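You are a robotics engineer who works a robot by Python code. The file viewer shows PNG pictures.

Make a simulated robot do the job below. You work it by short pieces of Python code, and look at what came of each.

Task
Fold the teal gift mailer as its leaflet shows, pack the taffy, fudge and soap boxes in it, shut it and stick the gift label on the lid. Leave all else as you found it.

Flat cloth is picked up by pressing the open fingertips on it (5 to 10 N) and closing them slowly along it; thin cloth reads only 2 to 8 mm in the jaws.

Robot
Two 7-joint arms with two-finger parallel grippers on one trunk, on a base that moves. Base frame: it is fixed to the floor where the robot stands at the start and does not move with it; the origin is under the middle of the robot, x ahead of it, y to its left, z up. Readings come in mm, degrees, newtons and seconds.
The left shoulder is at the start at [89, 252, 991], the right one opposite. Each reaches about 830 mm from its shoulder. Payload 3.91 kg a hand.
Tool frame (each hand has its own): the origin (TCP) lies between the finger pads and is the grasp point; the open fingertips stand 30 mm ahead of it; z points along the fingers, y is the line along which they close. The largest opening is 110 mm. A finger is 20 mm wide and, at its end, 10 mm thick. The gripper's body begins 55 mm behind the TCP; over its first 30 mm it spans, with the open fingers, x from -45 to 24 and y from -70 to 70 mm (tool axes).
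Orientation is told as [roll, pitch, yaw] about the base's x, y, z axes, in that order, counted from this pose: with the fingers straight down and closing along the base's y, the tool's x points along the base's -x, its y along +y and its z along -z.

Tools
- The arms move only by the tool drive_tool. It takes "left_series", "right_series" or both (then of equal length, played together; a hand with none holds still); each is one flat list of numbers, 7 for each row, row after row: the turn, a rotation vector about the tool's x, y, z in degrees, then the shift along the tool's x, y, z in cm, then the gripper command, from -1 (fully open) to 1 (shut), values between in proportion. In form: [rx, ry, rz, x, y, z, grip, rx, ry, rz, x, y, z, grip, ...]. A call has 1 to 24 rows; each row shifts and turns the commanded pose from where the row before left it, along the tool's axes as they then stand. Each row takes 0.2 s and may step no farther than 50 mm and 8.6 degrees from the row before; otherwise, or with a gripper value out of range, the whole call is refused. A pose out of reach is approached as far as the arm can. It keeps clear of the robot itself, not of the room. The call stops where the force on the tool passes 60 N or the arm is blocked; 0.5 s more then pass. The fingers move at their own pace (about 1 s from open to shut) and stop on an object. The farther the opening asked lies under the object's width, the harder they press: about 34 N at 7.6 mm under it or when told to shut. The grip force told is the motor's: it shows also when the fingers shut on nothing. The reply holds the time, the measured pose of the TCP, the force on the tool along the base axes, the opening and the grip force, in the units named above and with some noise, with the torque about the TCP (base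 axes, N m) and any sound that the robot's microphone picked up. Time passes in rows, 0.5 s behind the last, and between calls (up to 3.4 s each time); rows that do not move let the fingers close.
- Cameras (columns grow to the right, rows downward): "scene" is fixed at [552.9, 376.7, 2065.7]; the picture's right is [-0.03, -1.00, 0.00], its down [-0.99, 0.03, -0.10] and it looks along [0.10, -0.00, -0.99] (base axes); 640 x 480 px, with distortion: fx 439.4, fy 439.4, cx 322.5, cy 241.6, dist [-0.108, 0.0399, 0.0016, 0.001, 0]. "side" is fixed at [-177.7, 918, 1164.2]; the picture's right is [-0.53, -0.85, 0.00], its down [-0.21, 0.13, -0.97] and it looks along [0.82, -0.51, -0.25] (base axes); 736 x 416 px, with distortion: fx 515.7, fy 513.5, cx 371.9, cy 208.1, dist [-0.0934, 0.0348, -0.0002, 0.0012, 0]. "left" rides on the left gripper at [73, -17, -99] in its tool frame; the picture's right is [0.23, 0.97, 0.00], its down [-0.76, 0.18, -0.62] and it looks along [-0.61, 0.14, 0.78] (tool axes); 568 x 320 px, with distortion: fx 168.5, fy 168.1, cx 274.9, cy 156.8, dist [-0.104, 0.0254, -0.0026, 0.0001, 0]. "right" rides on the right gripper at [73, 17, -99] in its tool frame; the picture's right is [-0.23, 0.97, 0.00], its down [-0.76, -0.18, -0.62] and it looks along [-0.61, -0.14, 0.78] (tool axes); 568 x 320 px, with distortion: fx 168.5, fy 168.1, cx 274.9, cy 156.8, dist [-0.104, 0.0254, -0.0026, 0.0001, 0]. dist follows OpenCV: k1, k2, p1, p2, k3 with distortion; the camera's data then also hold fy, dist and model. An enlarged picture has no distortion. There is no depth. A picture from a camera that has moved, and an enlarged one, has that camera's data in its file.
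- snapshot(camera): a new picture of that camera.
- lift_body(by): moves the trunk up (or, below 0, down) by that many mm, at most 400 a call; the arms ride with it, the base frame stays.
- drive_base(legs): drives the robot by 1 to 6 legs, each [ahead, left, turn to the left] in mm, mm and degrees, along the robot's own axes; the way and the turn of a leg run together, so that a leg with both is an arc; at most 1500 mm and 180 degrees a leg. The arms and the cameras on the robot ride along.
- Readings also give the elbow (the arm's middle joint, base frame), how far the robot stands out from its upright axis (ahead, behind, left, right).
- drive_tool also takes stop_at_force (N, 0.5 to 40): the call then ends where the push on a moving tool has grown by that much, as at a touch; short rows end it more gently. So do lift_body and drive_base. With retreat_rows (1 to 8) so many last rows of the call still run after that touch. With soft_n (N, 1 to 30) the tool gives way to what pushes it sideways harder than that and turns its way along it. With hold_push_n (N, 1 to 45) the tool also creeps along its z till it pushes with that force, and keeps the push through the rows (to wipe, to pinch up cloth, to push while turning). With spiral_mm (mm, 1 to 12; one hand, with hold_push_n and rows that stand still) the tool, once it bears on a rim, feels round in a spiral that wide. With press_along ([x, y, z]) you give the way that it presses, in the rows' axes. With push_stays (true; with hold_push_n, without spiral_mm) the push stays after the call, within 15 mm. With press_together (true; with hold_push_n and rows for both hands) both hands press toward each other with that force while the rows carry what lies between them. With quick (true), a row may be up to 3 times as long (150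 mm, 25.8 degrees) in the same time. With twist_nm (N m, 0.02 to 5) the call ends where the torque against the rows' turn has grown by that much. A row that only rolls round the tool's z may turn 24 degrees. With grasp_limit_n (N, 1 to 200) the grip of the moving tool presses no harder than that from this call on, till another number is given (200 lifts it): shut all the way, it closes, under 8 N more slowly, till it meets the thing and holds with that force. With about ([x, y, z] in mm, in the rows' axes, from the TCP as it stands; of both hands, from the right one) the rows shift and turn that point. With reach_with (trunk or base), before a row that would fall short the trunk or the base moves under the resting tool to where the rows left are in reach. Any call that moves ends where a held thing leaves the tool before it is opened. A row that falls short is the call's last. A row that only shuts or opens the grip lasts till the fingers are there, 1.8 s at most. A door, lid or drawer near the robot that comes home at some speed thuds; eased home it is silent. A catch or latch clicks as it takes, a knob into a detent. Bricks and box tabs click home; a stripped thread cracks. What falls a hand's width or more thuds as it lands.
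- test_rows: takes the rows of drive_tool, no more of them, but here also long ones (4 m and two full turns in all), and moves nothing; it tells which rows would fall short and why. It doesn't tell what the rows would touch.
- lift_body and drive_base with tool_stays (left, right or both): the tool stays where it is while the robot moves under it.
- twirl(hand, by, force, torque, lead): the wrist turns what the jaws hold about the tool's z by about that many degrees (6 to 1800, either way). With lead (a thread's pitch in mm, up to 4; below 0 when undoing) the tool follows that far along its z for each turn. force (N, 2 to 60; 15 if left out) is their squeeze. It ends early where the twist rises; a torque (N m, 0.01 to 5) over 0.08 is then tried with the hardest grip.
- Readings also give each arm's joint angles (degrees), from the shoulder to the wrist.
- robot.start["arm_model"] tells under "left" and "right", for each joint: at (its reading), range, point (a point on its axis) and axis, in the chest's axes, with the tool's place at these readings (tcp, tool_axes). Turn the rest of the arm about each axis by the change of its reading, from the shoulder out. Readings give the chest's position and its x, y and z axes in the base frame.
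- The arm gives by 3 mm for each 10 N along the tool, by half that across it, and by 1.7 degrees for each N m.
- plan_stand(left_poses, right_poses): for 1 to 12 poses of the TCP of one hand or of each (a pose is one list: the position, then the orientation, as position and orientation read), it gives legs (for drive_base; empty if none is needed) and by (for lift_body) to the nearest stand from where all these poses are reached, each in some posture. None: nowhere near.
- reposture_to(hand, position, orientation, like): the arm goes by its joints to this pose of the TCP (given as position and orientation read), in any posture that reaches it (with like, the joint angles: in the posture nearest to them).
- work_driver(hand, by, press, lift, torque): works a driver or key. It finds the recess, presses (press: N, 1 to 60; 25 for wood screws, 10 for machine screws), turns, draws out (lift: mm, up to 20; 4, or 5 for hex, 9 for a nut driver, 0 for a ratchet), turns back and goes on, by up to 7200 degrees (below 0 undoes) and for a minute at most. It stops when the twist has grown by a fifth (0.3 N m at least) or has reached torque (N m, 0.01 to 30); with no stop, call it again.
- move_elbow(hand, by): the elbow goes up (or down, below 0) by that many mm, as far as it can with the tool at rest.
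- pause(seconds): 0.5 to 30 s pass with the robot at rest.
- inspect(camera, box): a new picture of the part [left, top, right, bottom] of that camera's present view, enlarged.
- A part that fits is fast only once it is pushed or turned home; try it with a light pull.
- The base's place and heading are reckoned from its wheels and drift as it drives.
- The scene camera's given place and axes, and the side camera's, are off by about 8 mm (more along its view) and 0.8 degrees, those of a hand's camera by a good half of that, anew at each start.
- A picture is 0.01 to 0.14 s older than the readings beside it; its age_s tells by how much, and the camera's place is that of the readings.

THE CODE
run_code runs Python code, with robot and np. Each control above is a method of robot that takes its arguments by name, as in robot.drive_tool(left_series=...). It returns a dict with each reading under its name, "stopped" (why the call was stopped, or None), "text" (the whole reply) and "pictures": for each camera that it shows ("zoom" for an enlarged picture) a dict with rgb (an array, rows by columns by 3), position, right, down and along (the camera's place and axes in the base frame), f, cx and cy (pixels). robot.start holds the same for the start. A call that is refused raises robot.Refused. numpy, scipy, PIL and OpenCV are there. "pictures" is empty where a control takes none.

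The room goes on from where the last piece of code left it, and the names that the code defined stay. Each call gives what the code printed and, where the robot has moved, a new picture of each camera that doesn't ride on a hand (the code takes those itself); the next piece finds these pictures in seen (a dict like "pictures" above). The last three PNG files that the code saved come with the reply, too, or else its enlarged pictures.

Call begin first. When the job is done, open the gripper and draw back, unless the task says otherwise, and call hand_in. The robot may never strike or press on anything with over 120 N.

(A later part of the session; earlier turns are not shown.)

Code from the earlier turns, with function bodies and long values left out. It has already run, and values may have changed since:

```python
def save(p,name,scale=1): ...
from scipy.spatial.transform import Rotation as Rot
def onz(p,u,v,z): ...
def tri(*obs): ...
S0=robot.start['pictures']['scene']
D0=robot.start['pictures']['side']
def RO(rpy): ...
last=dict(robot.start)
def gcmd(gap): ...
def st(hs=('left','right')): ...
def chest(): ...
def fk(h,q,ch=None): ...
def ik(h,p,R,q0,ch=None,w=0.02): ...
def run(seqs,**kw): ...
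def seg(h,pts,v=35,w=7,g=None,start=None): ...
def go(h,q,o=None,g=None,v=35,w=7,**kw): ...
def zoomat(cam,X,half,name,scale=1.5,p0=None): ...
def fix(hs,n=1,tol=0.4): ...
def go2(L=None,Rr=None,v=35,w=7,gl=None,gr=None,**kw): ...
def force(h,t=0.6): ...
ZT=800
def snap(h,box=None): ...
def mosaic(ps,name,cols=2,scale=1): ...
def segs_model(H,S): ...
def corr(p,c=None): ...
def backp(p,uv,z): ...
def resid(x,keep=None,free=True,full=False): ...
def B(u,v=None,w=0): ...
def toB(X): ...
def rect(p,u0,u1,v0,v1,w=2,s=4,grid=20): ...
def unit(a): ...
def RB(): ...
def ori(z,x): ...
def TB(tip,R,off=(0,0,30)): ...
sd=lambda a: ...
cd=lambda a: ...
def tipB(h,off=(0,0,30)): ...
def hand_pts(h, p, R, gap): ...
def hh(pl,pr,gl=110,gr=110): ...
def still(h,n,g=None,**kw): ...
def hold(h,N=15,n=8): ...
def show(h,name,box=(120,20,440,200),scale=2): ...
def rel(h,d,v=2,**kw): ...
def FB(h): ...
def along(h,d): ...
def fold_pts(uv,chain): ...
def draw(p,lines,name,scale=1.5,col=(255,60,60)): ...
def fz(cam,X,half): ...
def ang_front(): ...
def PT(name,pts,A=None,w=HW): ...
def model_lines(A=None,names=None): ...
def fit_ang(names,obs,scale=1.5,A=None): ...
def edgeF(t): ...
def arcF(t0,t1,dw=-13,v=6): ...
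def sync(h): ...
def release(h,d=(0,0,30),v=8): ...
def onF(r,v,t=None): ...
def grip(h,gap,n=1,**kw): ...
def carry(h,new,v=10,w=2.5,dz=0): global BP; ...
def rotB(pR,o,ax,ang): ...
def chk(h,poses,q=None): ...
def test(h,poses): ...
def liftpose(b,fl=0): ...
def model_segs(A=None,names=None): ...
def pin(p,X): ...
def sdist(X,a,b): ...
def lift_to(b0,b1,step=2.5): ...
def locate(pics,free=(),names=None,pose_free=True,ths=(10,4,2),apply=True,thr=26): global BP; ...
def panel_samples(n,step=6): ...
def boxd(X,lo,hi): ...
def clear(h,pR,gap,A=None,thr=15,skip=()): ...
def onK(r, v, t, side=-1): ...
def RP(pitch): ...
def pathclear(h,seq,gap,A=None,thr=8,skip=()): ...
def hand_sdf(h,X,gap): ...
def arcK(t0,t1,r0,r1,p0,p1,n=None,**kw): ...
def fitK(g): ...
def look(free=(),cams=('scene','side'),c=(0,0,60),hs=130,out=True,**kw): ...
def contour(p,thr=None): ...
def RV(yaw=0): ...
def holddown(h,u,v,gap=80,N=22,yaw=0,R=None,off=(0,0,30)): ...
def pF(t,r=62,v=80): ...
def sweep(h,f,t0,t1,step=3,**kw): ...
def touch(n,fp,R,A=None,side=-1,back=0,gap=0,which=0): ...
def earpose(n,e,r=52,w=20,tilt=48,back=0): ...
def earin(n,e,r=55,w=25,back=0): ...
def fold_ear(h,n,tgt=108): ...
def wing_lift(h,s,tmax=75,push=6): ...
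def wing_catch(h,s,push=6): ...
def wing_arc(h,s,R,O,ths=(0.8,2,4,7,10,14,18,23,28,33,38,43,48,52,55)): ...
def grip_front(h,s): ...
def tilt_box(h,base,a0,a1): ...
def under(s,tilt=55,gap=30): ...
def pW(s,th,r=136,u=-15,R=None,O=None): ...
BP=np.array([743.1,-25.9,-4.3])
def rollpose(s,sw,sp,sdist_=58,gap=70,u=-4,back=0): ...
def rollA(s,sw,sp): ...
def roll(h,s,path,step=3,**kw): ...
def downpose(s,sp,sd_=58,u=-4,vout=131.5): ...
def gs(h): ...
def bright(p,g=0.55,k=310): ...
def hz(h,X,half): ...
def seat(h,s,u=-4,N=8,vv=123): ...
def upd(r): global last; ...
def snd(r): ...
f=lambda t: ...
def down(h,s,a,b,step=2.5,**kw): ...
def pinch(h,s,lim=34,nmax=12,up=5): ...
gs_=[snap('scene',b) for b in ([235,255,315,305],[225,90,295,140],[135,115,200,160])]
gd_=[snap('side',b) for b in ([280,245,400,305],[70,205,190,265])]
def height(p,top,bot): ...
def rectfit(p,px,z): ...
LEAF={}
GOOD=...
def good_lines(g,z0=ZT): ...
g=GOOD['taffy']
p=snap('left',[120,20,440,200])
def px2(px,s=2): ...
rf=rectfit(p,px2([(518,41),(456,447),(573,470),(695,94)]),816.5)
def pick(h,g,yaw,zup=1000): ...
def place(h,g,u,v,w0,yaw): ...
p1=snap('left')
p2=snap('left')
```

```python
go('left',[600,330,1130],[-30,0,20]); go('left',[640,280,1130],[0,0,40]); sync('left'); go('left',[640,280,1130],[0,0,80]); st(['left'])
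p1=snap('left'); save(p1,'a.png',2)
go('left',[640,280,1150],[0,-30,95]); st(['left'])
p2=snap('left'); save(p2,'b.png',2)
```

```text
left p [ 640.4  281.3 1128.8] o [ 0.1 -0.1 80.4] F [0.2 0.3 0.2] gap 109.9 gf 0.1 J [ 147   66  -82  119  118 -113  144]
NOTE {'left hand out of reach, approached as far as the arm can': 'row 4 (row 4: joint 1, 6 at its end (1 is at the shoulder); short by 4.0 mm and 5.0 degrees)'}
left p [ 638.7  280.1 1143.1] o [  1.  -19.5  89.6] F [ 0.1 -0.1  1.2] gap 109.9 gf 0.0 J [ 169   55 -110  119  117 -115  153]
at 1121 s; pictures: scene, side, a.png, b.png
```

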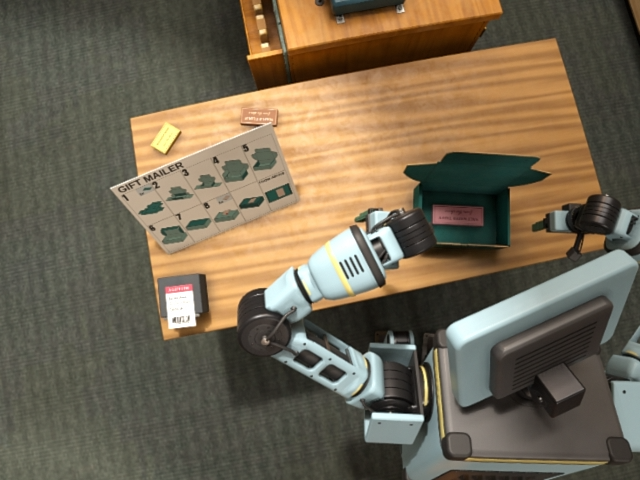

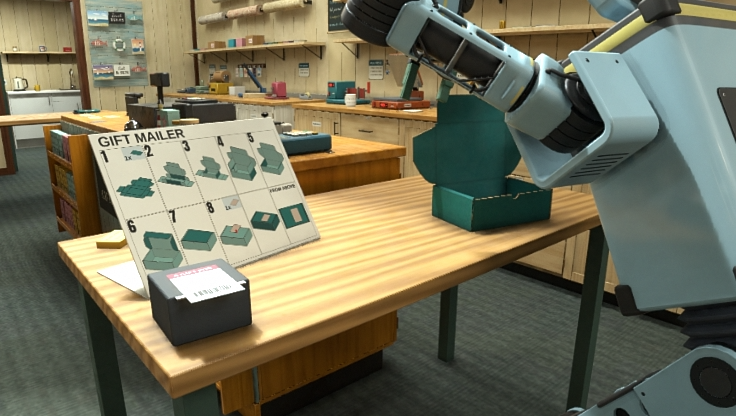

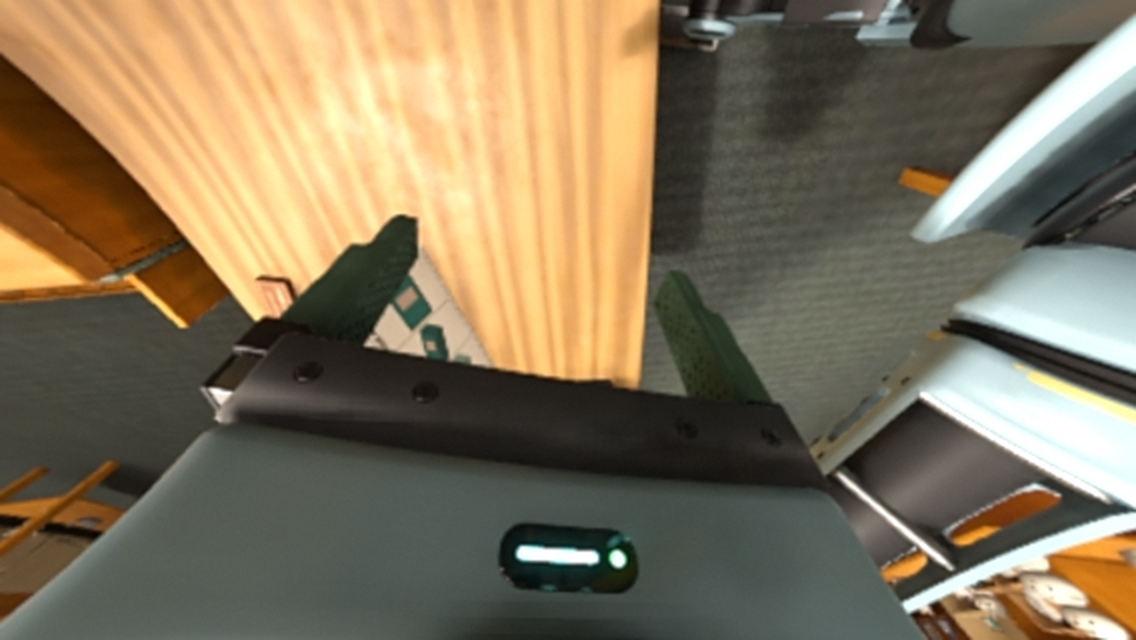

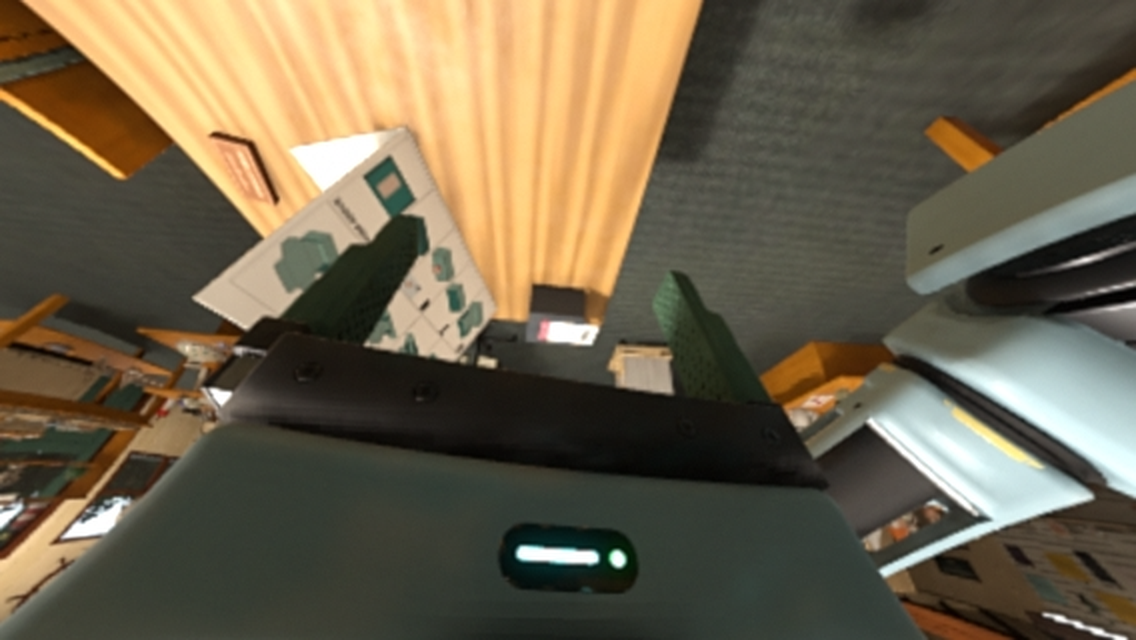

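```python
q=corr(p2)
for nm,px in dict(leg=(930,135),crate=(612,365),crate2=(670,358),spider=(500,340),cab=(760,378),cab2=(815,343),legfar=(62,300),counterfoot=(168,142)).items(): print(nm,onz(q,px[0]/2,px[1]/2,0))
q=corr(p1); print(onz(q,903/2,180/2,0), onz(q,115/2,467/2,0))
sync('left'); go('left',[640,280,1100],[0,0,60]); go('left',[640,220,1060],[0,0,-4.5]); fix('left')
go('right',[620,-250,1060],[0,0,-4.5]); st(); print(last['stands out'],last['left_elbow'],last['right_elbow'])
c0,C0=chest(); rx,ry,rh=last['robot x, y, heading']; Qh=Rot.from_euler('z',rh,degrees=True).as_matrix()
cl=Qh.T@(c0-[rx,ry,0]); Cl=Qh.T@C0; print(cl)
def chest_at(x,y,hd):
    Q=Rot.from_euler('z',hd,degrees=True).as_matrix(); return (Q@cl+[x,y,0],Q@Cl)
def leaf_d(X):
    A,Bq,Cq=LEAF['BR'],LEAF['BL']-LEAF['BR'],LEAF['TR']-LEAF['BR']; X=np.atleast_2d(X)
    a=np.clip((X-A)@Bq/(Bq@Bq),0,1); b=np.clip((X-A)@Cq/(Cq@Cq),0,1); return np.linalg.norm(X-(A+np.outer(a,Bq)+np.outer(b,Cq)),axis=1)
def arm_leaf(h,q,ch=None):
    p,R,pts=fk(h,q,ch); return [round(leaf_d(np.linspace(a,b,12)).min()-r) for a,b,r in((pts[1],pts[3],70),(pts[3],pts[5],62),(pts[5],p-R[:,2]*60,50))]
for stand in [(1230,1130,-110),(1180,1160,-100),(1280,1120,-120),(1130,1200,-90)]:
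    ch=chest_at(*stand); print(stand)
    for h,nm in(('left','fudge'),('left','soap'),('right','soap')):
        g=GOOD[nm]
        for yaw in (g['a'],g['a']+180):
            q,e=ik(h,np.r_[g['c'],833],RO([0,0,yaw]),np.array([115,40,-90,100,90,-85,60.]),ch)
            if e<2: print('  ',h,nm,round(yaw),np.round(q),'elbow',np.round(fk(h,q,ch)[2][3]),arm_leaf(h,q,ch))
```

```text
leg [-738.9  472.5    0. ]
crate [-369.1 2726.2    0. ]
crate2 [-767.6 2438.5    0. ]
spider [ 622.1 2574.1    0. ]
cab [-1782.5  2572.7     0. ]
cab2 [-1686.   1868.2     0. ]
legfar [4398.6 3189.1    0. ]
counterfoot [2197.2 1233.6    0. ]
[-726.2  456.4    0. ] [4393.4 3215.1    0. ]
left p [ 640.1  220.9 1060.5] o [-0.3  0.  -4.5] F [0.2 0.3 0. ] gap 109.9 gf 0.1 J [147  61 -93 127 114 -99  67]
right p [ 621.6 -251.  1054. ] o [-0.3  0.  -4.4] F [-0.3  0.5  0.1] gap 80.2 gf 0.1 J [ 131   50  -78  123  109 -104   75]
[445.0, 301.0, 595.0, 558.0] [515.8, 501.4, 1190.9] [499.2, -521.3, 1163.3]
[  50.8   -2.8 1116. ]
(1230, 1130, -110)
   left fudge -95 [112.  10. -93.  64.  85. -83.  70.] elbow [1354.  661. 1063.] [369, 77, 89]
   left fudge 85 [ 113.   10.  -95.   64.   87.  -82. -110.] elbow [1353.  661. 1068.] [368, 77, 89]
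   left soap -32 [  85.   -5.  -74.   99.   57. -111.  171.] elbow [1290.  742.  928.] [360, 123, 135]
   left soap 148 [113.  -4. -99.  99.  82. -83.   1.] elbow [1281.  690. 1066.] [312, 123, 135]
   right soap -32 [ 113.   33. -101.  128.   77.  -82.   19.] elbow [ 722.  929. 1070.] [24, -34, 135]
(1180, 1160, -100)
   left fudge -95 [112.  -2. -93.  46.  87. -83.  54.] elbow [1313.  734. 1062.] [357, 77, 89]
   left fudge 85 [ 112.   -2.  -94.   46.   88.  -82. -126.] elbow [1313.  734. 1065.] [357, 77, 89]
   left soap -32 [104.  -4. -91.  98.  75. -93. 170.] elbow [1307.  746. 1017.] [358, 123, 135]
   left soap 148 [113.  -5. -99.  98.  83. -83.  -8.] elbow [1301.  737. 1067.] [347, 123, 135]
   right soap -32 [ 113.   34. -100.  129.   77.  -83.   29.] elbow [ 709.  878. 1067.] [4, -55, 135]
(1280, 1120, -120)
   left fudge -95 [112.  18. -93.  70.  85. -83.  78.] elbow [1367.  619. 1064.] [367, 77, 89]
   left fudge 85 [ 113.   18.  -95.   70.   87.  -81. -102.] elbow [1366.  618. 1070.] [366, 77, 89]
   left soap 148 [113.  -1. -98.  97.  83. -83.   6.] elbow [1268.  667. 1065.] [291, 123, 135]
   right soap -32 [ 114.   30. -100.  122.   79.  -82.    5.] elbow [ 754.  996. 1073.] [60, 15, 135]
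(1130, 1200, -90)
   left soap -32 [106.  -5. -92.  94.  76. -90. 157.] elbow [1319.  812. 1028.] [392, 123, 135]
   left soap 148 [113.  -6. -99.  94.  83. -82. -21.] elbow [1315.  806. 1067.] [385, 123, 135]
   right soap -32 [112.  36. -99. 127.  77. -83.  35.] elbow [ 706.  846. 1066.] [-3, -54, 135]
at 1127 s; pictures: scene, side
```

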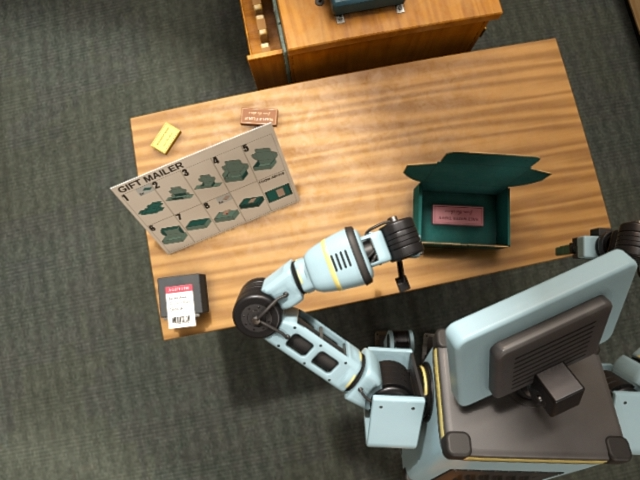

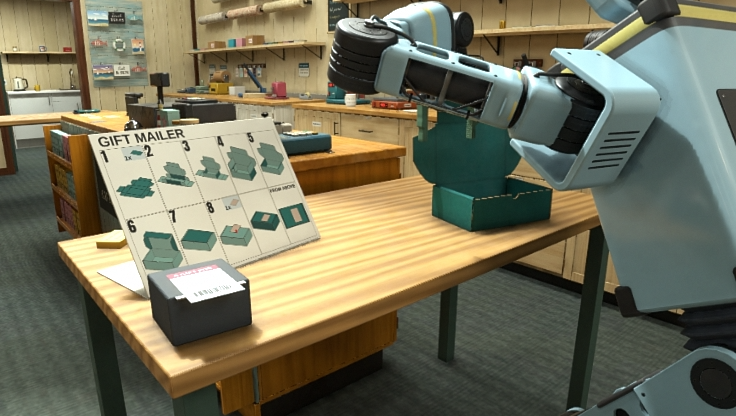

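```python
for stand in [(1330,1110,-130),(1360,1100,-135)]:
    ch=chest_at(*stand); print(stand)
    for h,nm in(('left','fudge'),('right','soap')):
        g=GOOD[nm]
        for yaw in (g['a'],g['a']+180):
            q,e=ik(h,np.r_[g['c'],833],RO([0,0,yaw]),np.array([115,40,-90,100,90,-85,60.]),ch)
            if e<2: print('  ',h,nm,round(yaw),np.round(q),'elbow',np.round(fk(h,q,ch)[2][3]),arm_leaf(h,q,ch))
def base_to(x=None,y=None,hd=None):
    rx,ry,rh=last['robot x, y, heading']; legs=[]
    if x is not None:
        d=Rot.from_euler('z',-rh,degrees=True).apply([x-rx,y-ry,0]); n=int(np.ceil(np.linalg.norm(d)/1450)); legs+=[[float(d[0]/n),float(d[1]/n),0.]]*n
    if hd is not None: legs.append([0.,0.,float((hd-rh+180)%360-180)])
    r=upd(robot.drive_base(legs=legs)); sync('left'); sync('right'); print(r['stopped'],last['robot x, y, heading']); return r
r=upd(robot.lift_body(by=100)); sync('left'); sync('right'); st(); print(last['chest position'])
base_to(-40,15); base_to(40,1380)
```

```text
(1330, 1110, -130)
   left fudge -95 [112.  27. -93.  76.  85. -83.  85.] elbow [1372.  583. 1065.] [363, 77, 89]
   left fudge 85 [113.  26. -95.  76.  87. -81. -95.] elbow [1371.  582. 1072.] [362, 77, 89]
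   right soap -32 [114.  25. -99. 113.  81. -81.  -9.] elbow [ 803. 1055. 1074.] [110, 62, 135]
   right soap 148 [105.  26. -89. 113.  76. -91. 169.] elbow [ 807. 1064. 1027.] [122, 72, 135]
(1360, 1100, -135)
   left fudge -95 [112.  30. -92.  77.  85. -83.  88.] elbow [1374.  564. 1065.] [361, 77, 89]
   left fudge 85 [113.  30. -95.  77.  87. -81. -92.] elbow [1373.  564. 1073.] [360, 77, 89]
   right soap -32 [114.  23. -99. 108.  82. -81. -17.] elbow [ 835. 1081. 1074.] [138, 85, 135]
   right soap 148 [106.  24. -89. 108.  77. -89. 162.] elbow [ 838. 1089. 1033.] [148, 92, 135]
left p [ 640.6  222.  1159.1] o [-0.2  0.1 -4.5] F [-0.4  0.6 -0.3] gap 109.9 gf 0.1 J [ 106   56  -63  121  103 -112   67]
right p [ 622.1 -251.3 1153.3] o [-0.2  0.2 -4.3] F [-0.5  0.   0.8] gap 80.2 gf 0.1 J [ 103   45  -62  117  100 -114   73]
[256.3, -11.5, 1224.3]
None [-52.6, 15.0, -4.5]
None [57.7, 1363.7, -5.9]
at 1143 s; pictures: scene, side
```

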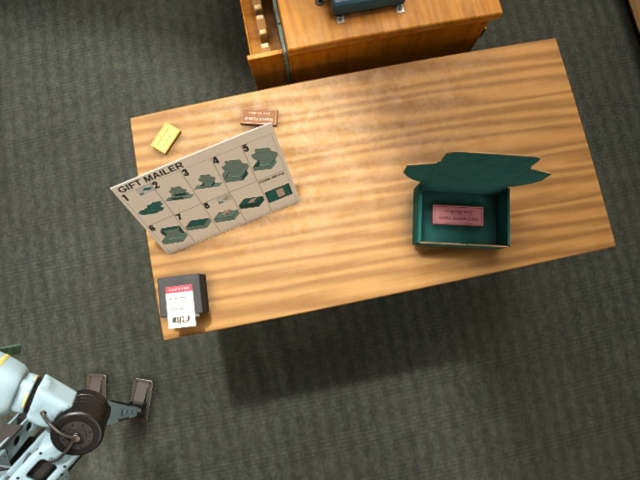

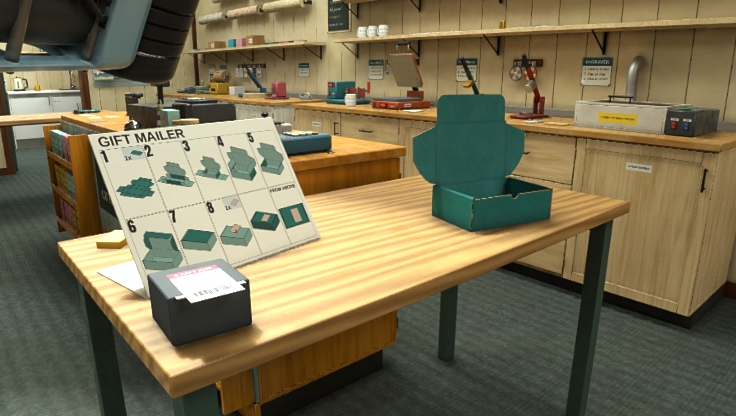

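```python
print(last['left_elbow'],last['right_elbow'])
base_to(hd=-85); base_to(1400,1440); base_to(hd=-132); st(); print(last['left_elbow'],last['right_elbow'])
mosaic([snap('left'),snap('right')],'a.png',1,1.6)
```

```text
[352.5, 1847.3, 1229.1] [301.6, 864.9, 1218.9]
None [60.3, 1364.3, -84.8]
None [1401.5, 1452.7, -83.4]
None [1400.4, 1451.4, -130.5]
left p [1354.2  994.  1161. ] o [  -0.2   -0.2 -130.4] F [-0.2  0.1  0.1] gap 109.9 gf 0.0 J [ 106   56  -63  121  104 -112   68]
right p [ 980.6 1285.2 1156. ] o [  -0.2    0.  -130.1] F [-0.5  0.6 -0.1] gap 80.2 gf 0.0 J [ 103   45  -62  117  100 -114   73]
[1631.2, 932.4, 1229.7] [856.9, 1532.1, 1216.0]
at 1161 s; pictures: scene, side, a.png
```

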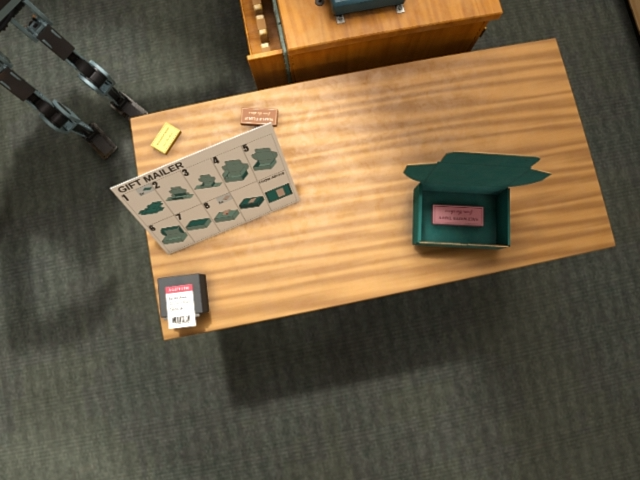

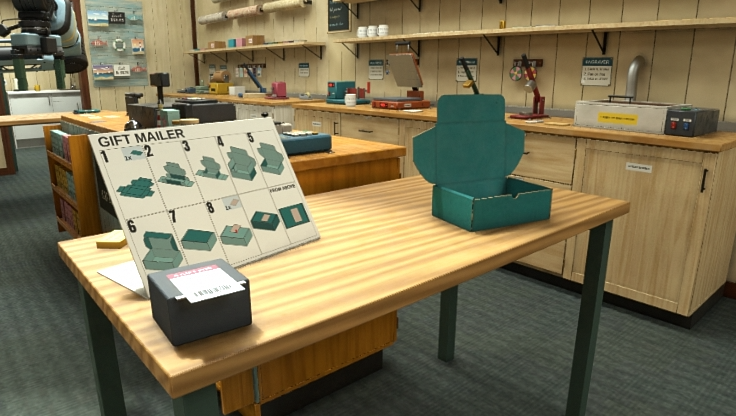

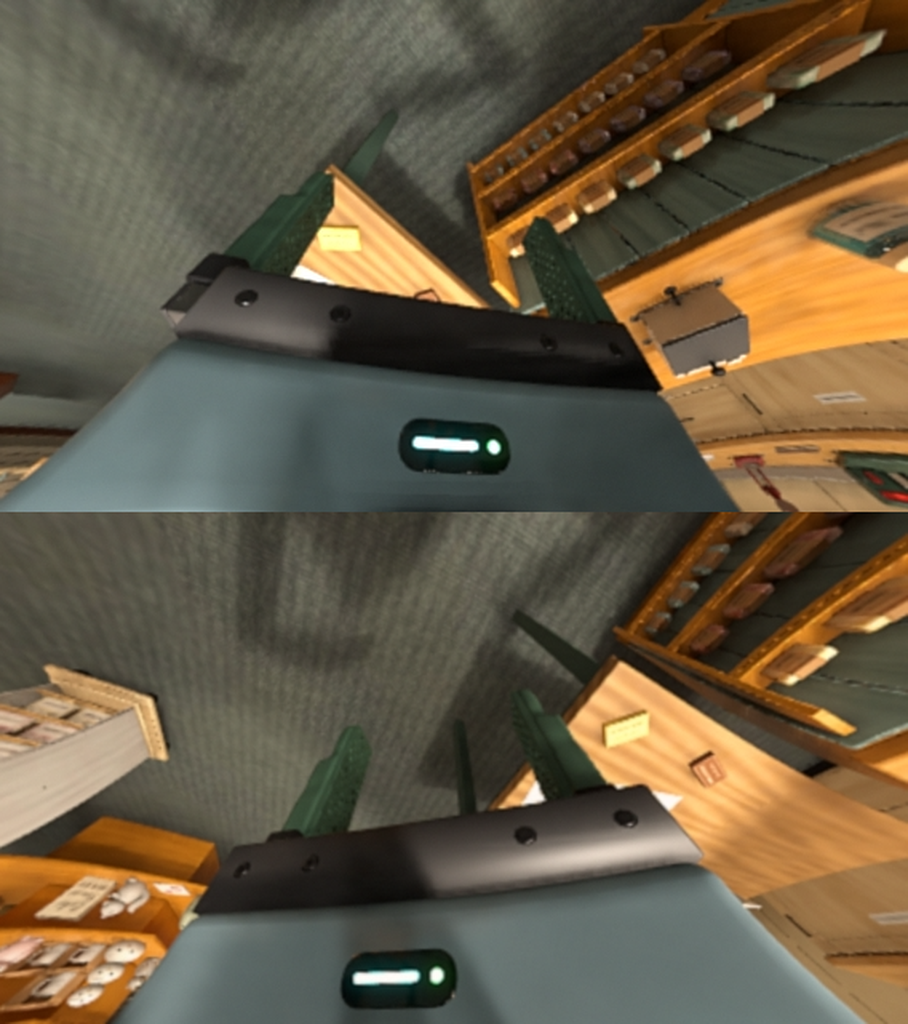

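```python
base_to(1345,1110); st(); print(last['left_elbow'],last['right_elbow'])
pl=hz('left',np.r_[GOOD['fudge']['c'],816],75); pr=hz('right',np.r_[GOOD['soap']['c'],816],75)
mosaic([draw(pl,good_lines(GOOD['fudge']),None,2),draw(pr,good_lines(GOOD['soap']),None,2)],'a.png',1)
```

```text
None [1343.7, 1104.7, -130.4]
left p [1300.   644.6 1161.6] o [  -0.3   -0.1 -130.2] F [ 0.1 -0.4  0.1] gap 109.9 gf 0.1 J [ 106   56  -63  121  104 -112   68]
right p [ 925.6  936.3 1155. ] o [  -0.3    0.  -130. ] F [0.2 0.7 0.6] gap 80.2 gf 0.0 J [ 103   45  -62  117  100 -114   73]
[1576.1, 589.0, 1228.7] [800.3, 1185.7, 1219.4]
at 1164 s; pictures: scene, side, a.png
```

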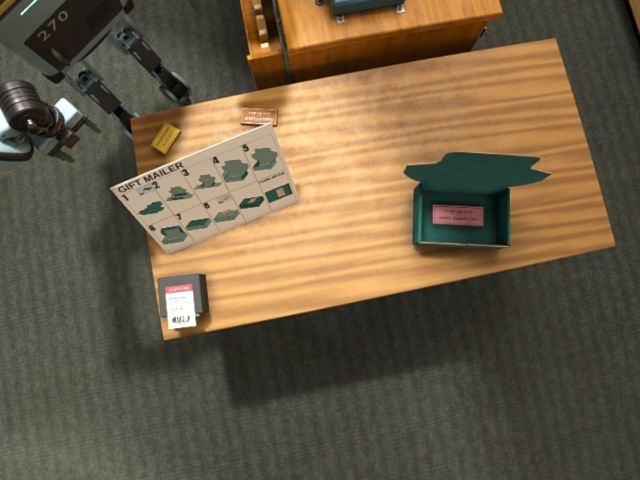

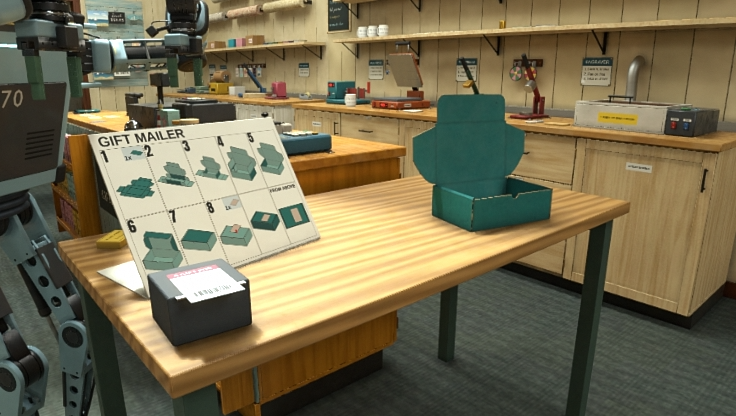

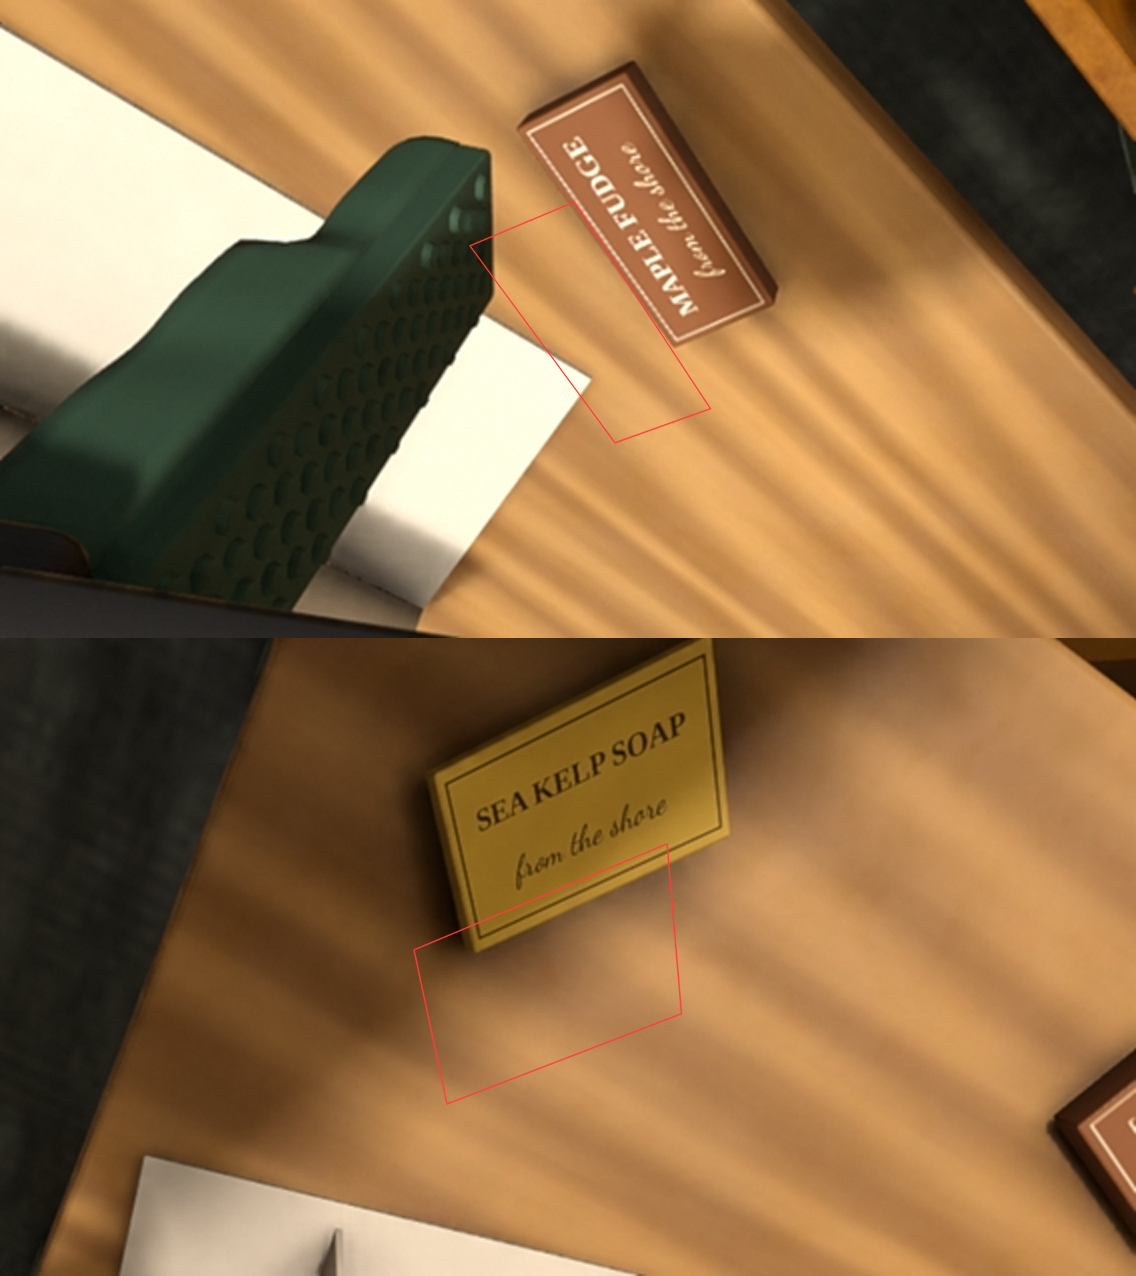

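```python
rf=rectfit(pl,px2([(519,131),(675,346),(773,303),(626,75)]),816.5); rs=rectfit(pr,px2([(435,773-638),(711,640-638),(729,833-638),(476,950-638)]),816.5); print(rf,rs)
W0={k:dict(v) for k,v in GOOD.items()}; LEAF0={k:v.copy() for k,v in LEAF.items()}
def rigid(A,Bm):
    A=np.array(A);Bm=np.array(Bm);a=A-A.mean(0);b=Bm-Bm.mean(0); th=np.arctan2((a[:,0]*b[:,1]-a[:,1]*b[:,0]).sum(),(a*b).sum())
    Q=np.array([[np.cos(th),-np.sin(th)],[np.sin(th),np.cos(th)]]); return Q,Bm.mean(0)-Q@A.mean(0),np.degrees(th)
Q2,t2,dth=rigid([W0['fudge']['c'],W0['soap']['c']],[rf[0],rs[0]]); print(dth,rf[0]-W0['fudge']['c'],rs[0]-W0['soap']['c'])
for k in LEAF: LEAF[k]=np.r_[Q2@LEAF0[k][:2]+t2,LEAF0[k][2]]
GOOD['fudge'].update(c=rf[0],a=rf[3]); GOOD['soap'].update(c=rs[0],a=rs[3])
r=upd(robot.lift_body(by=0.0)) if False else None
for h,nm in(('left','fudge'),('right','soap')):
    g=GOOD[nm]; q=np.array(last[h+'_joint angles'])
    for z in (1130,1000,900,833):
        q,e=ik(h,np.r_[g['c'],z],RO([0,0,g['a']]),q); print(h,z,np.round(q),round(e,1),np.round(fk(h,q)[2][3]),arm_leaf(h,q))
```

```text
(array([1121.6,  580.9]), np.float64(107.3), np.float64(50.4), np.float64(-91.8), np.float64(-1.5)) (array([1051.8,  863. ]), np.float64(84.2), np.float64(52.5), np.float64(-30.3), np.float64(-119.6))
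2.48162369930246 [53.2 31. ] [40.6 29.8]
left 1130 [ 108.   28.  -73.   81.   88. -107.   91.] 0.0 [1417.  595. 1231.] [382, 228, 134]
left 1000 [ 96.  30. -79.  84.  80. -95.  91.] 0.0 [1429.  595. 1168.] [374, 122, 83]
left 900 [ 88.  29. -83.  80.  74. -85.  89.] 0.0 [1428.  606. 1123.] [366, 74, 83]
left 833 [ 83.  26. -85.  73.  71. -79.  86.] 0.0 [1420.  619. 1093.] [358, 77, 89]
right 1130 [ 102.   22.  -66.  114.   95. -112.   -8.] 0.0 [ 847. 1061. 1201.] [145, 147, 170]
right 1000 [  89.   25.  -77.  117.   79. -102.  -11.] 0.0 [ 846. 1085. 1132.] [131, 99, 130]
right 900 [ 81.  26. -85. 113.  67. -93. -15.] 0.0 [ 855. 1101. 1086.] [137, 82, 130]
right 833 [ 76.  25. -89. 106.  60. -86. -18.] 0.0 [ 867. 1108. 1058.] [144, 89, 135]
at 1164 s; pictures: none, as the robot has not moved
```

```python
print('rack top',tri((corr(S0),248,57),(corr(D0),70,137)))
g=GOOD['fudge']; go('left',np.r_[g['c'],1130],[0,0,g['a']],g=gcmd(80)); go('left',np.r_[g['c'],930],v=25,stop_at_force=10); fix('left'); print(last['left_elbow'],arm_leaf('left',last['left_joint angles']))
g=GOOD['soap']; go('right',np.r_[g['c'],1140],[0,0,g['a']],g=gcmd(80)); go('right',np.r_[g['c'],930],v=25,stop_at_force=10); fix('right'); print(last['right_elbow'],arm_leaf('right',last['right_joint angles']))
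pl=snap('left',[120,20,440,200]); pr=snap('right',[120,20,440,200])
mosaic([draw(pl,good_lines(GOOD['fudge']),None,2),draw(pr,good_lines(GOOD['soap']),None,2)],'a.png',1)
```

```text
rack top (array([1187.1,  730.6,  989.9]), [173.4, 173.4])
[1426.2, 596.2, 1156.7] [371, 83, 84]
[840.5, 1081.5, 1159.3] [141, 88, 130]
at 1187 s; pictures: scene, side, a.png
```

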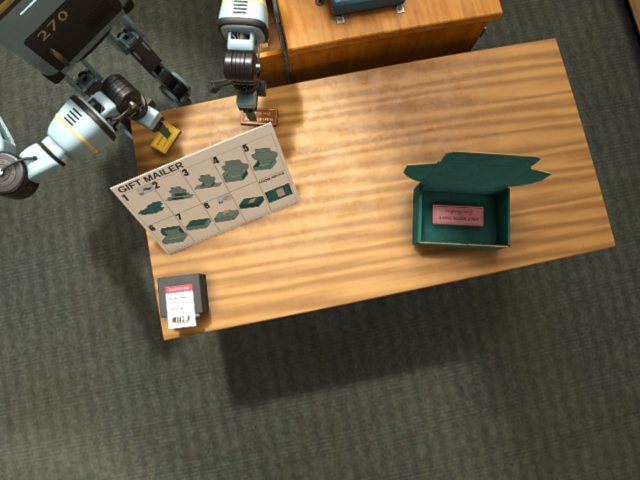

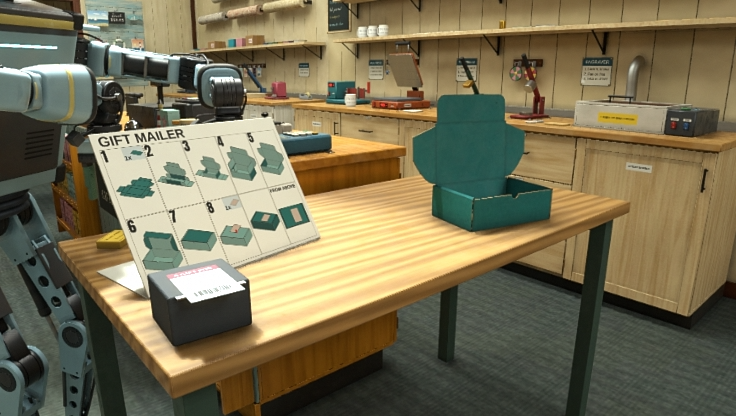

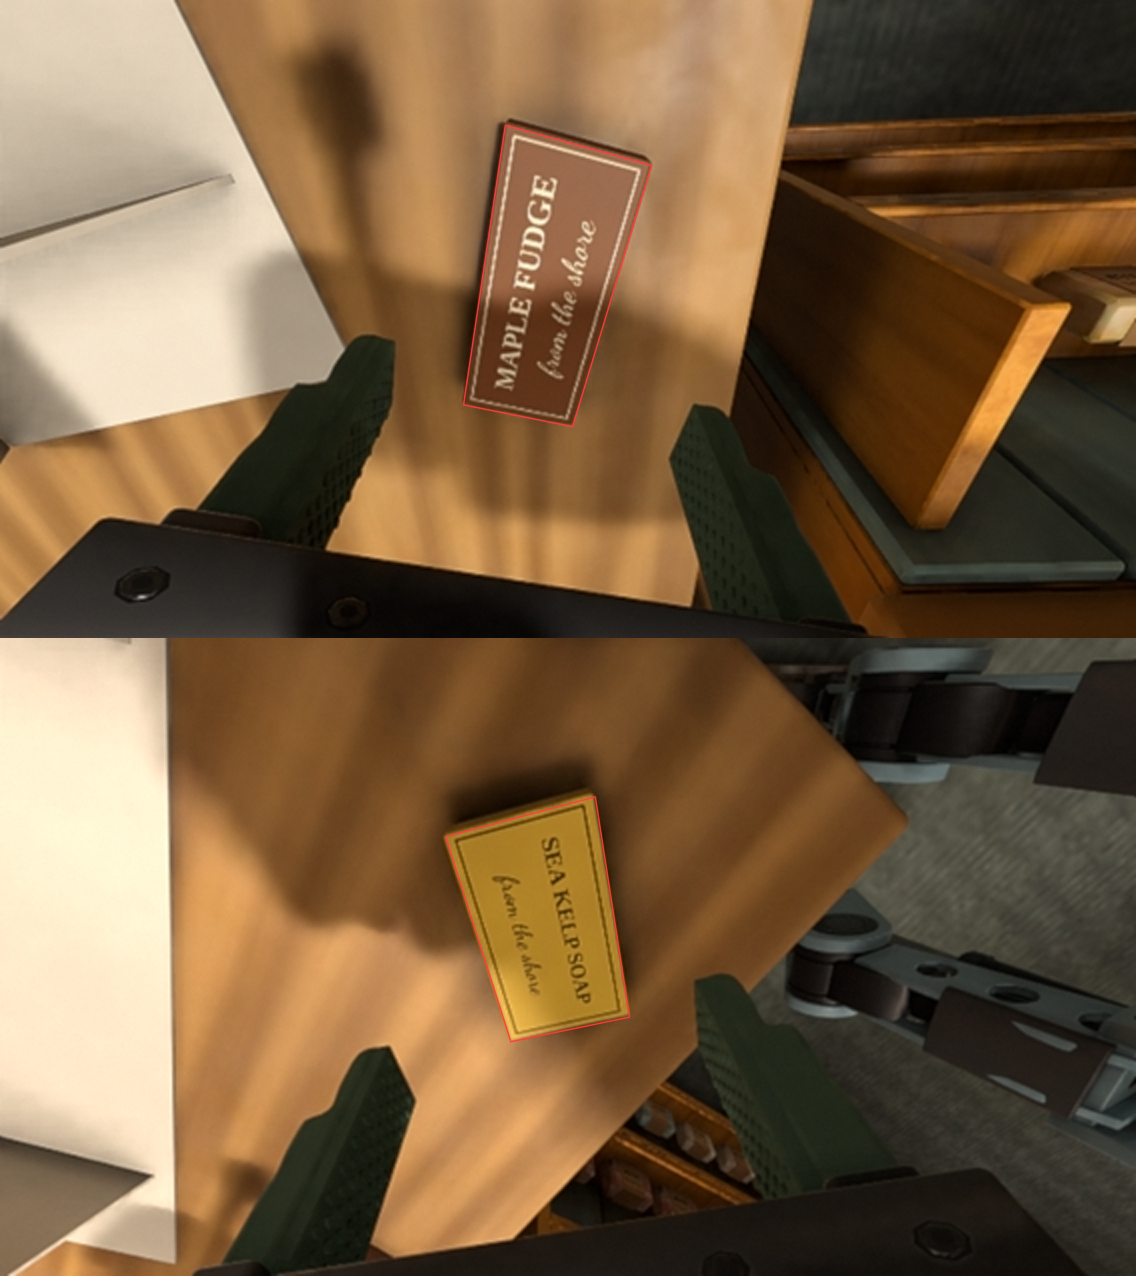

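```python
def to_odom(p):
    q=dict(corr(p)); M=np.eye(3); M[:2,:2]=Q2
    q['position']=M@q['position']+np.r_[t2,0]
    for k in('right','down','along'): q[k]=M@q[k]
    return q
X,e=tri((to_odom(S0),248,57),(corr(pl),1050/2,305/2)); print('rack top corner',X,e); assert X[2]<935
pick('left',GOOD['fudge'],GOOD['fudge']['a'],1160)
pick('right',GOOD['soap'],GOOD['soap']['a'],1160); st()
```

```text
rack top corner [1305.3  621.4  832.3] [0.5, 0.5]
F [-0.8 -0.9  0.5] gap 51.5 gf 15.4 tip [339.  626.7   4.5]
[ 0.1 -0.5 -0.9] F [ 0.1 -0.5 -0.9] gap 51.5 gf 15.6 tip [337.2 626.1 330.6]
F [0.4 0.1 0.2] gap 53.3 gf 17.1 tip [252.4 906.9   1.9]
[ 0.2 -1.  -1.1] F [ 0.3 -1.  -1.1] gap 53.3 gf 16.7 tip [247.6 905.9 329.4]
left p [1121.1  577.2 1161.3] o [  0.1   0.1 -91.9] F [-0.3 -0.8 -1.6] gap 51.5 gf 15.3 J [ 116   28  -82   78   96 -104   90]
right p [1048.3  863.2 1159.4] o [  0.    0.  -30.3] F [ 0.2 -1.  -1.1] gap 53.3 gf 16.7 J [ 118   25  -79  112  106 -101  -11]
at 1207 s; pictures: scene, side
```

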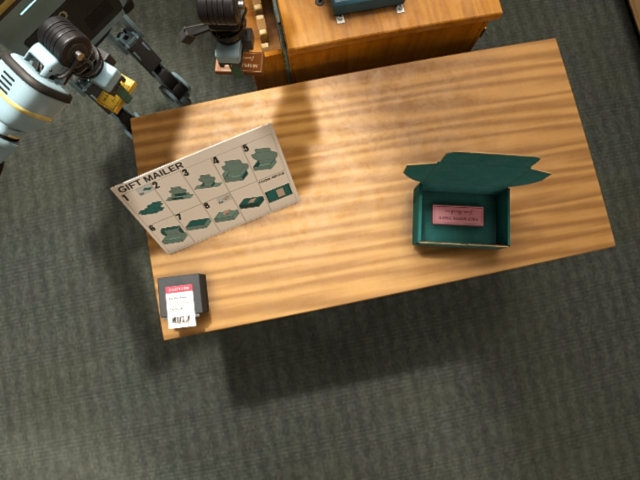

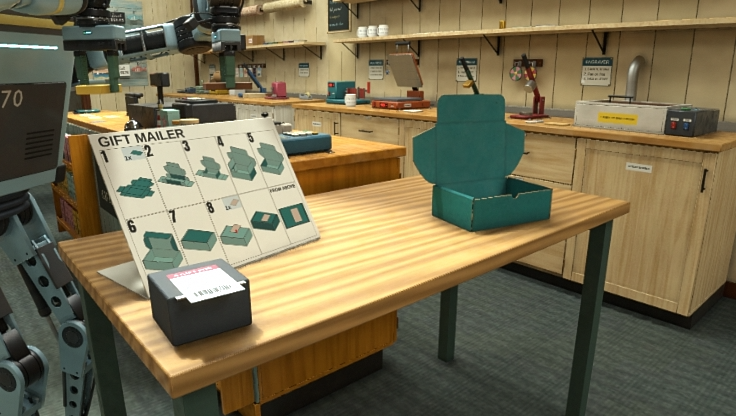

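```python
def relpose(x,y,z,yaw):
    rx,ry,rh=last['robot x, y, heading']; return Rot.from_euler('z',rh,degrees=True).apply([x,y,z])+[rx,ry,0],RO([0,0,rh+yaw])
go('left',*relpose(410,240,1170,-30)); go('left',*relpose(410,240,1170,-90)); go('right',*relpose(410,-240,1170,90)); st()
base_to(1400,1460); base_to(hd=-85); base_to(60,1400); base_to(hd=-4.5); base_to(-50,30); st()
p=hz('left',B(0,0,50),120); _=draw(p,model_lines(),'a.png',2)
```

```text
left p [1262.1  637.6 1172.9] o [ -0.1   0.4 139.6] F [-0.2  0.5 -1.3] gap 51.5 gf 15.6 J [ 121   51  -82  113  106 -104  -26]
right p [ 890.7  950.4 1169.8] o [ -0.1  -0.5 -40.3] F [-0.3  0.2 -1.4] gap 53.3 gf 16.1 J [ 120   52  -82  113  106 -104  -26]
None [1406.5, 1468.0, -130.0]
None [1406.8, 1469.4, -85.6]
None [41.8, 1390.7, -86.3]
None [39.6, 1398.3, -8.4]
None [-41.4, 44.3, -8.2]
left p [ 399.5  220.  1172.4] o [ -0.2   0.3 -98.4] F [-0.1  0.6 -1. ] gap 51.5 gf 15.0 J [ 121   51  -82  113  106 -104  -26]
right p [ 330.5 -259.5 1169.9] o [ 0.  -0.2 81.7] F [-0.2  0.5 -0.8] gap 53.3 gf 16.5 J [ 120   52  -82  113  106 -104  -26]
at 1246 s; pictures: scene, side, a.png
```

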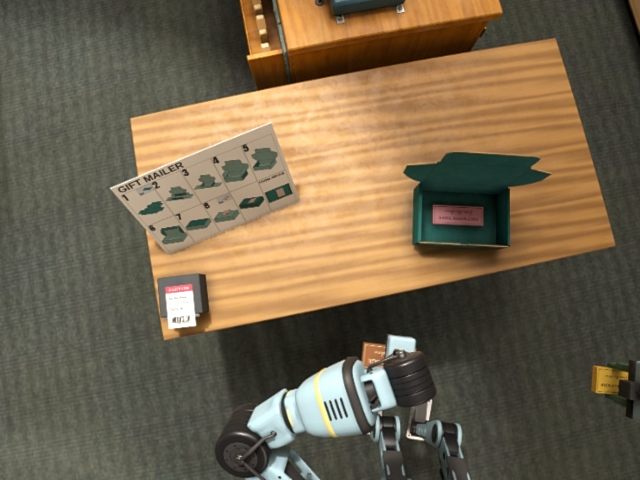

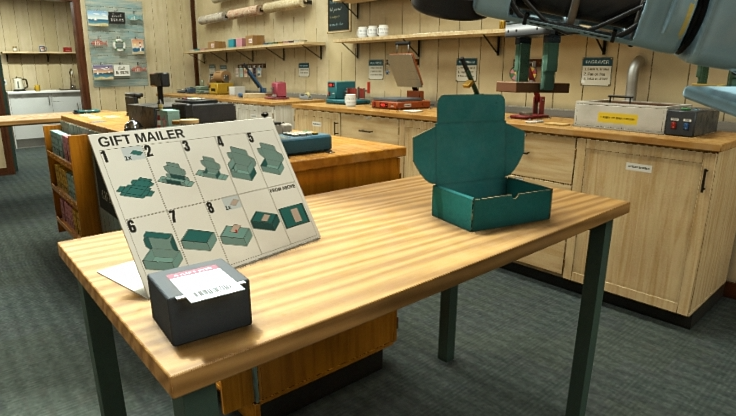

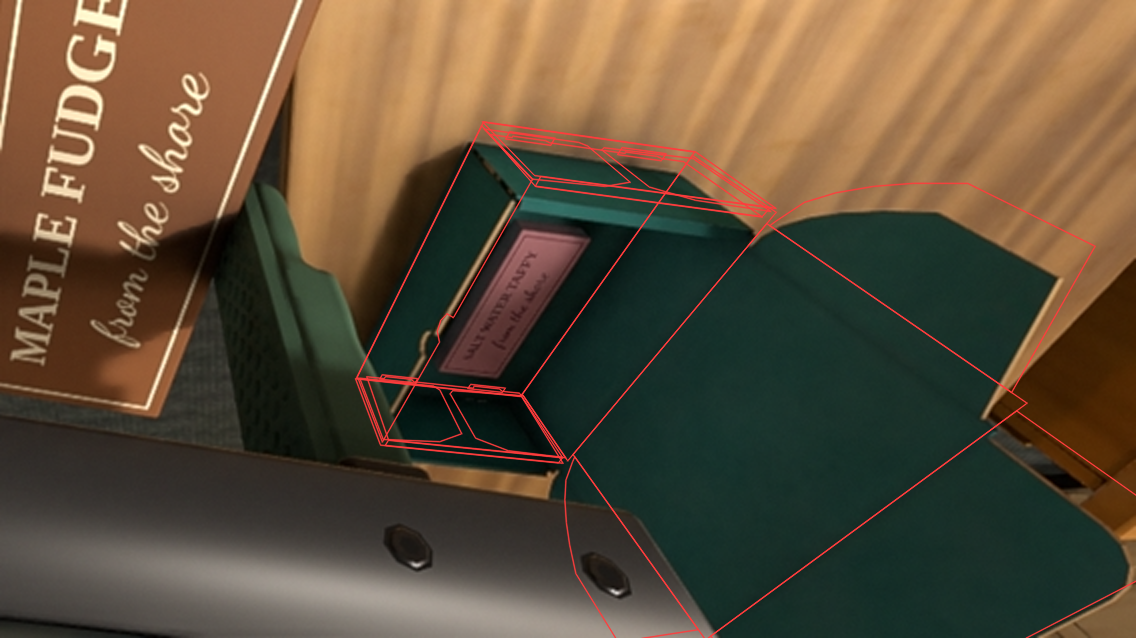

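```python
BPW=BP.copy(); ps=look([],hs=100,out=False); BPW=BP.copy()
base_to(hd=-4.5); base_to(235,-20)
r=upd(robot.lift_body(by=-100)); sync('left'); sync('right'); st()
go('left',*relpose(410,230,1030,-90)); go('right',*relpose(410,-230,1030,90))
def hmask(p):
    return p
HP=[hz('left',B(0,0,70),130),hz('right',B(0,0,70),130)]
BP=BPW+[-8,-18,0]
mosaic([draw(p,model_lines(),None,1.5) for p in HP],'a.png',2)
```

```text
locate d [-0.01, -0.19, -0.24] n [511, 470] med [0.67, 0.87]
[745.4 -26.   -3.8] {}
None [-41.7, 37.7, -4.7]
None [233.5, -14.6, -4.8]
left p [ 662.4  191.9 1073.4] o [ -0.4   0.2 -94.8] F [-0.4  0.2 -0.5] gap 51.5 gf 15.5 J [ 119   51  -61  119  106 -115  -18]
right p [ 625.3 -292.  1071.8] o [ 0.1 -0.3 85.5] F [ 1.1  0.1 -0.5] gap 53.3 gf 16.8 J [ 118   51  -60  119  105 -115  -19]
at 1253 s; pictures: scene, side, a.png
```

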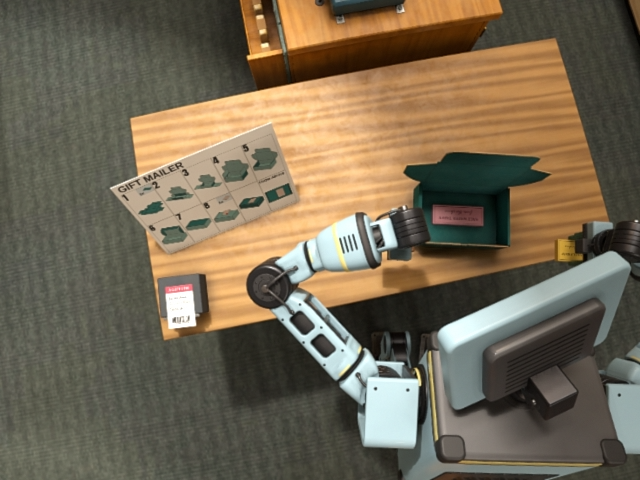

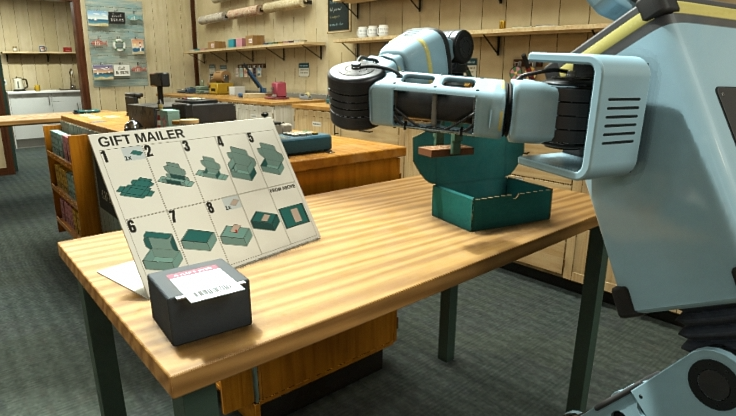

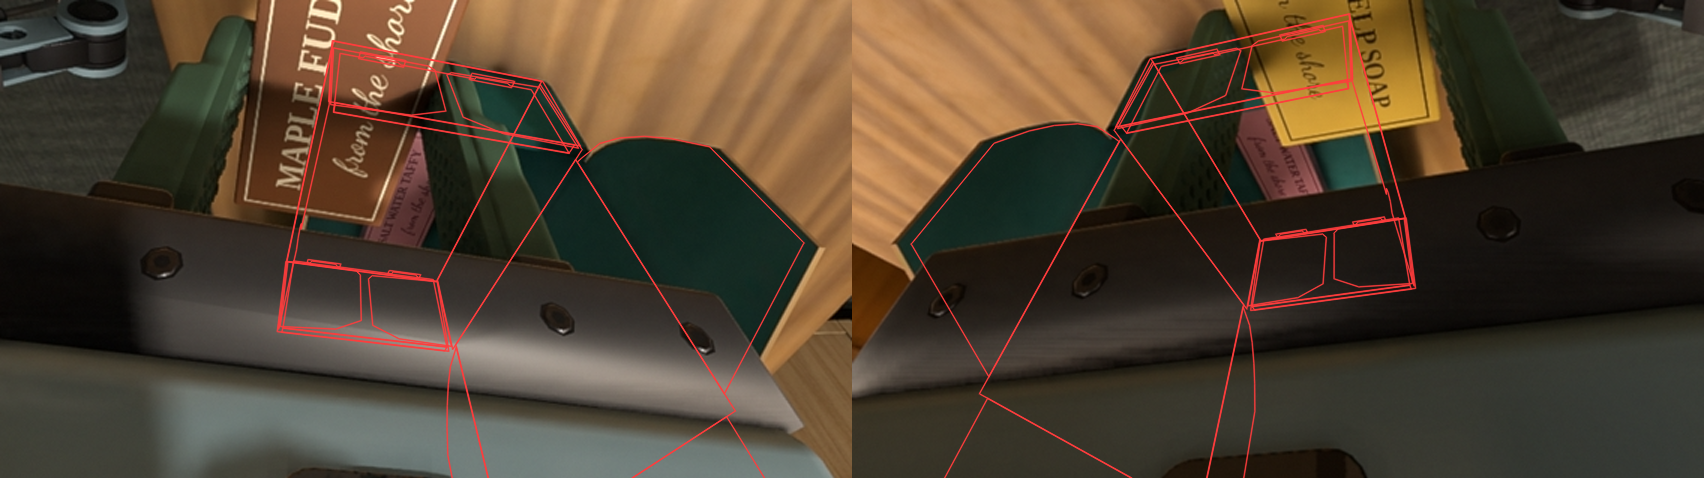

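```python
for pos in ((-140,120,200),(-170,20,170)):
    go('left',*TB(pos,RV(-90))); HP.append(hz('left',B(0,0,60),130))
go('left',*TB((-120,230,200),RV(-90)))
for pos in ((-140,-120,200),(-170,-20,170)):
    go('right',*TB(pos,RV(90))); HP.append(hz('right',B(0,0,60),130))
go('right',*TB((-120,-230,200),RV(90)))
VIS=['base','F','K','lid','tuck','sL','sR','pL','pR','iL','iR','fL','fR']
locate(HP,names=VIS,ths=(10,5,3,2)); print(BP)
mosaic([draw(p,model_lines(names=VIS),None,1.3) for p in HP],'a.png',2)
```

```text
locate d [2.44, -1.52, -0.52] n [77, 61, 91, 187, 127, 129] med [0.96, 0.7, 1.24, 0.49, 0.58, 1.25]
[739.8 -45.5  -4.3]
at 1262 s; pictures: scene, side, a.png
```

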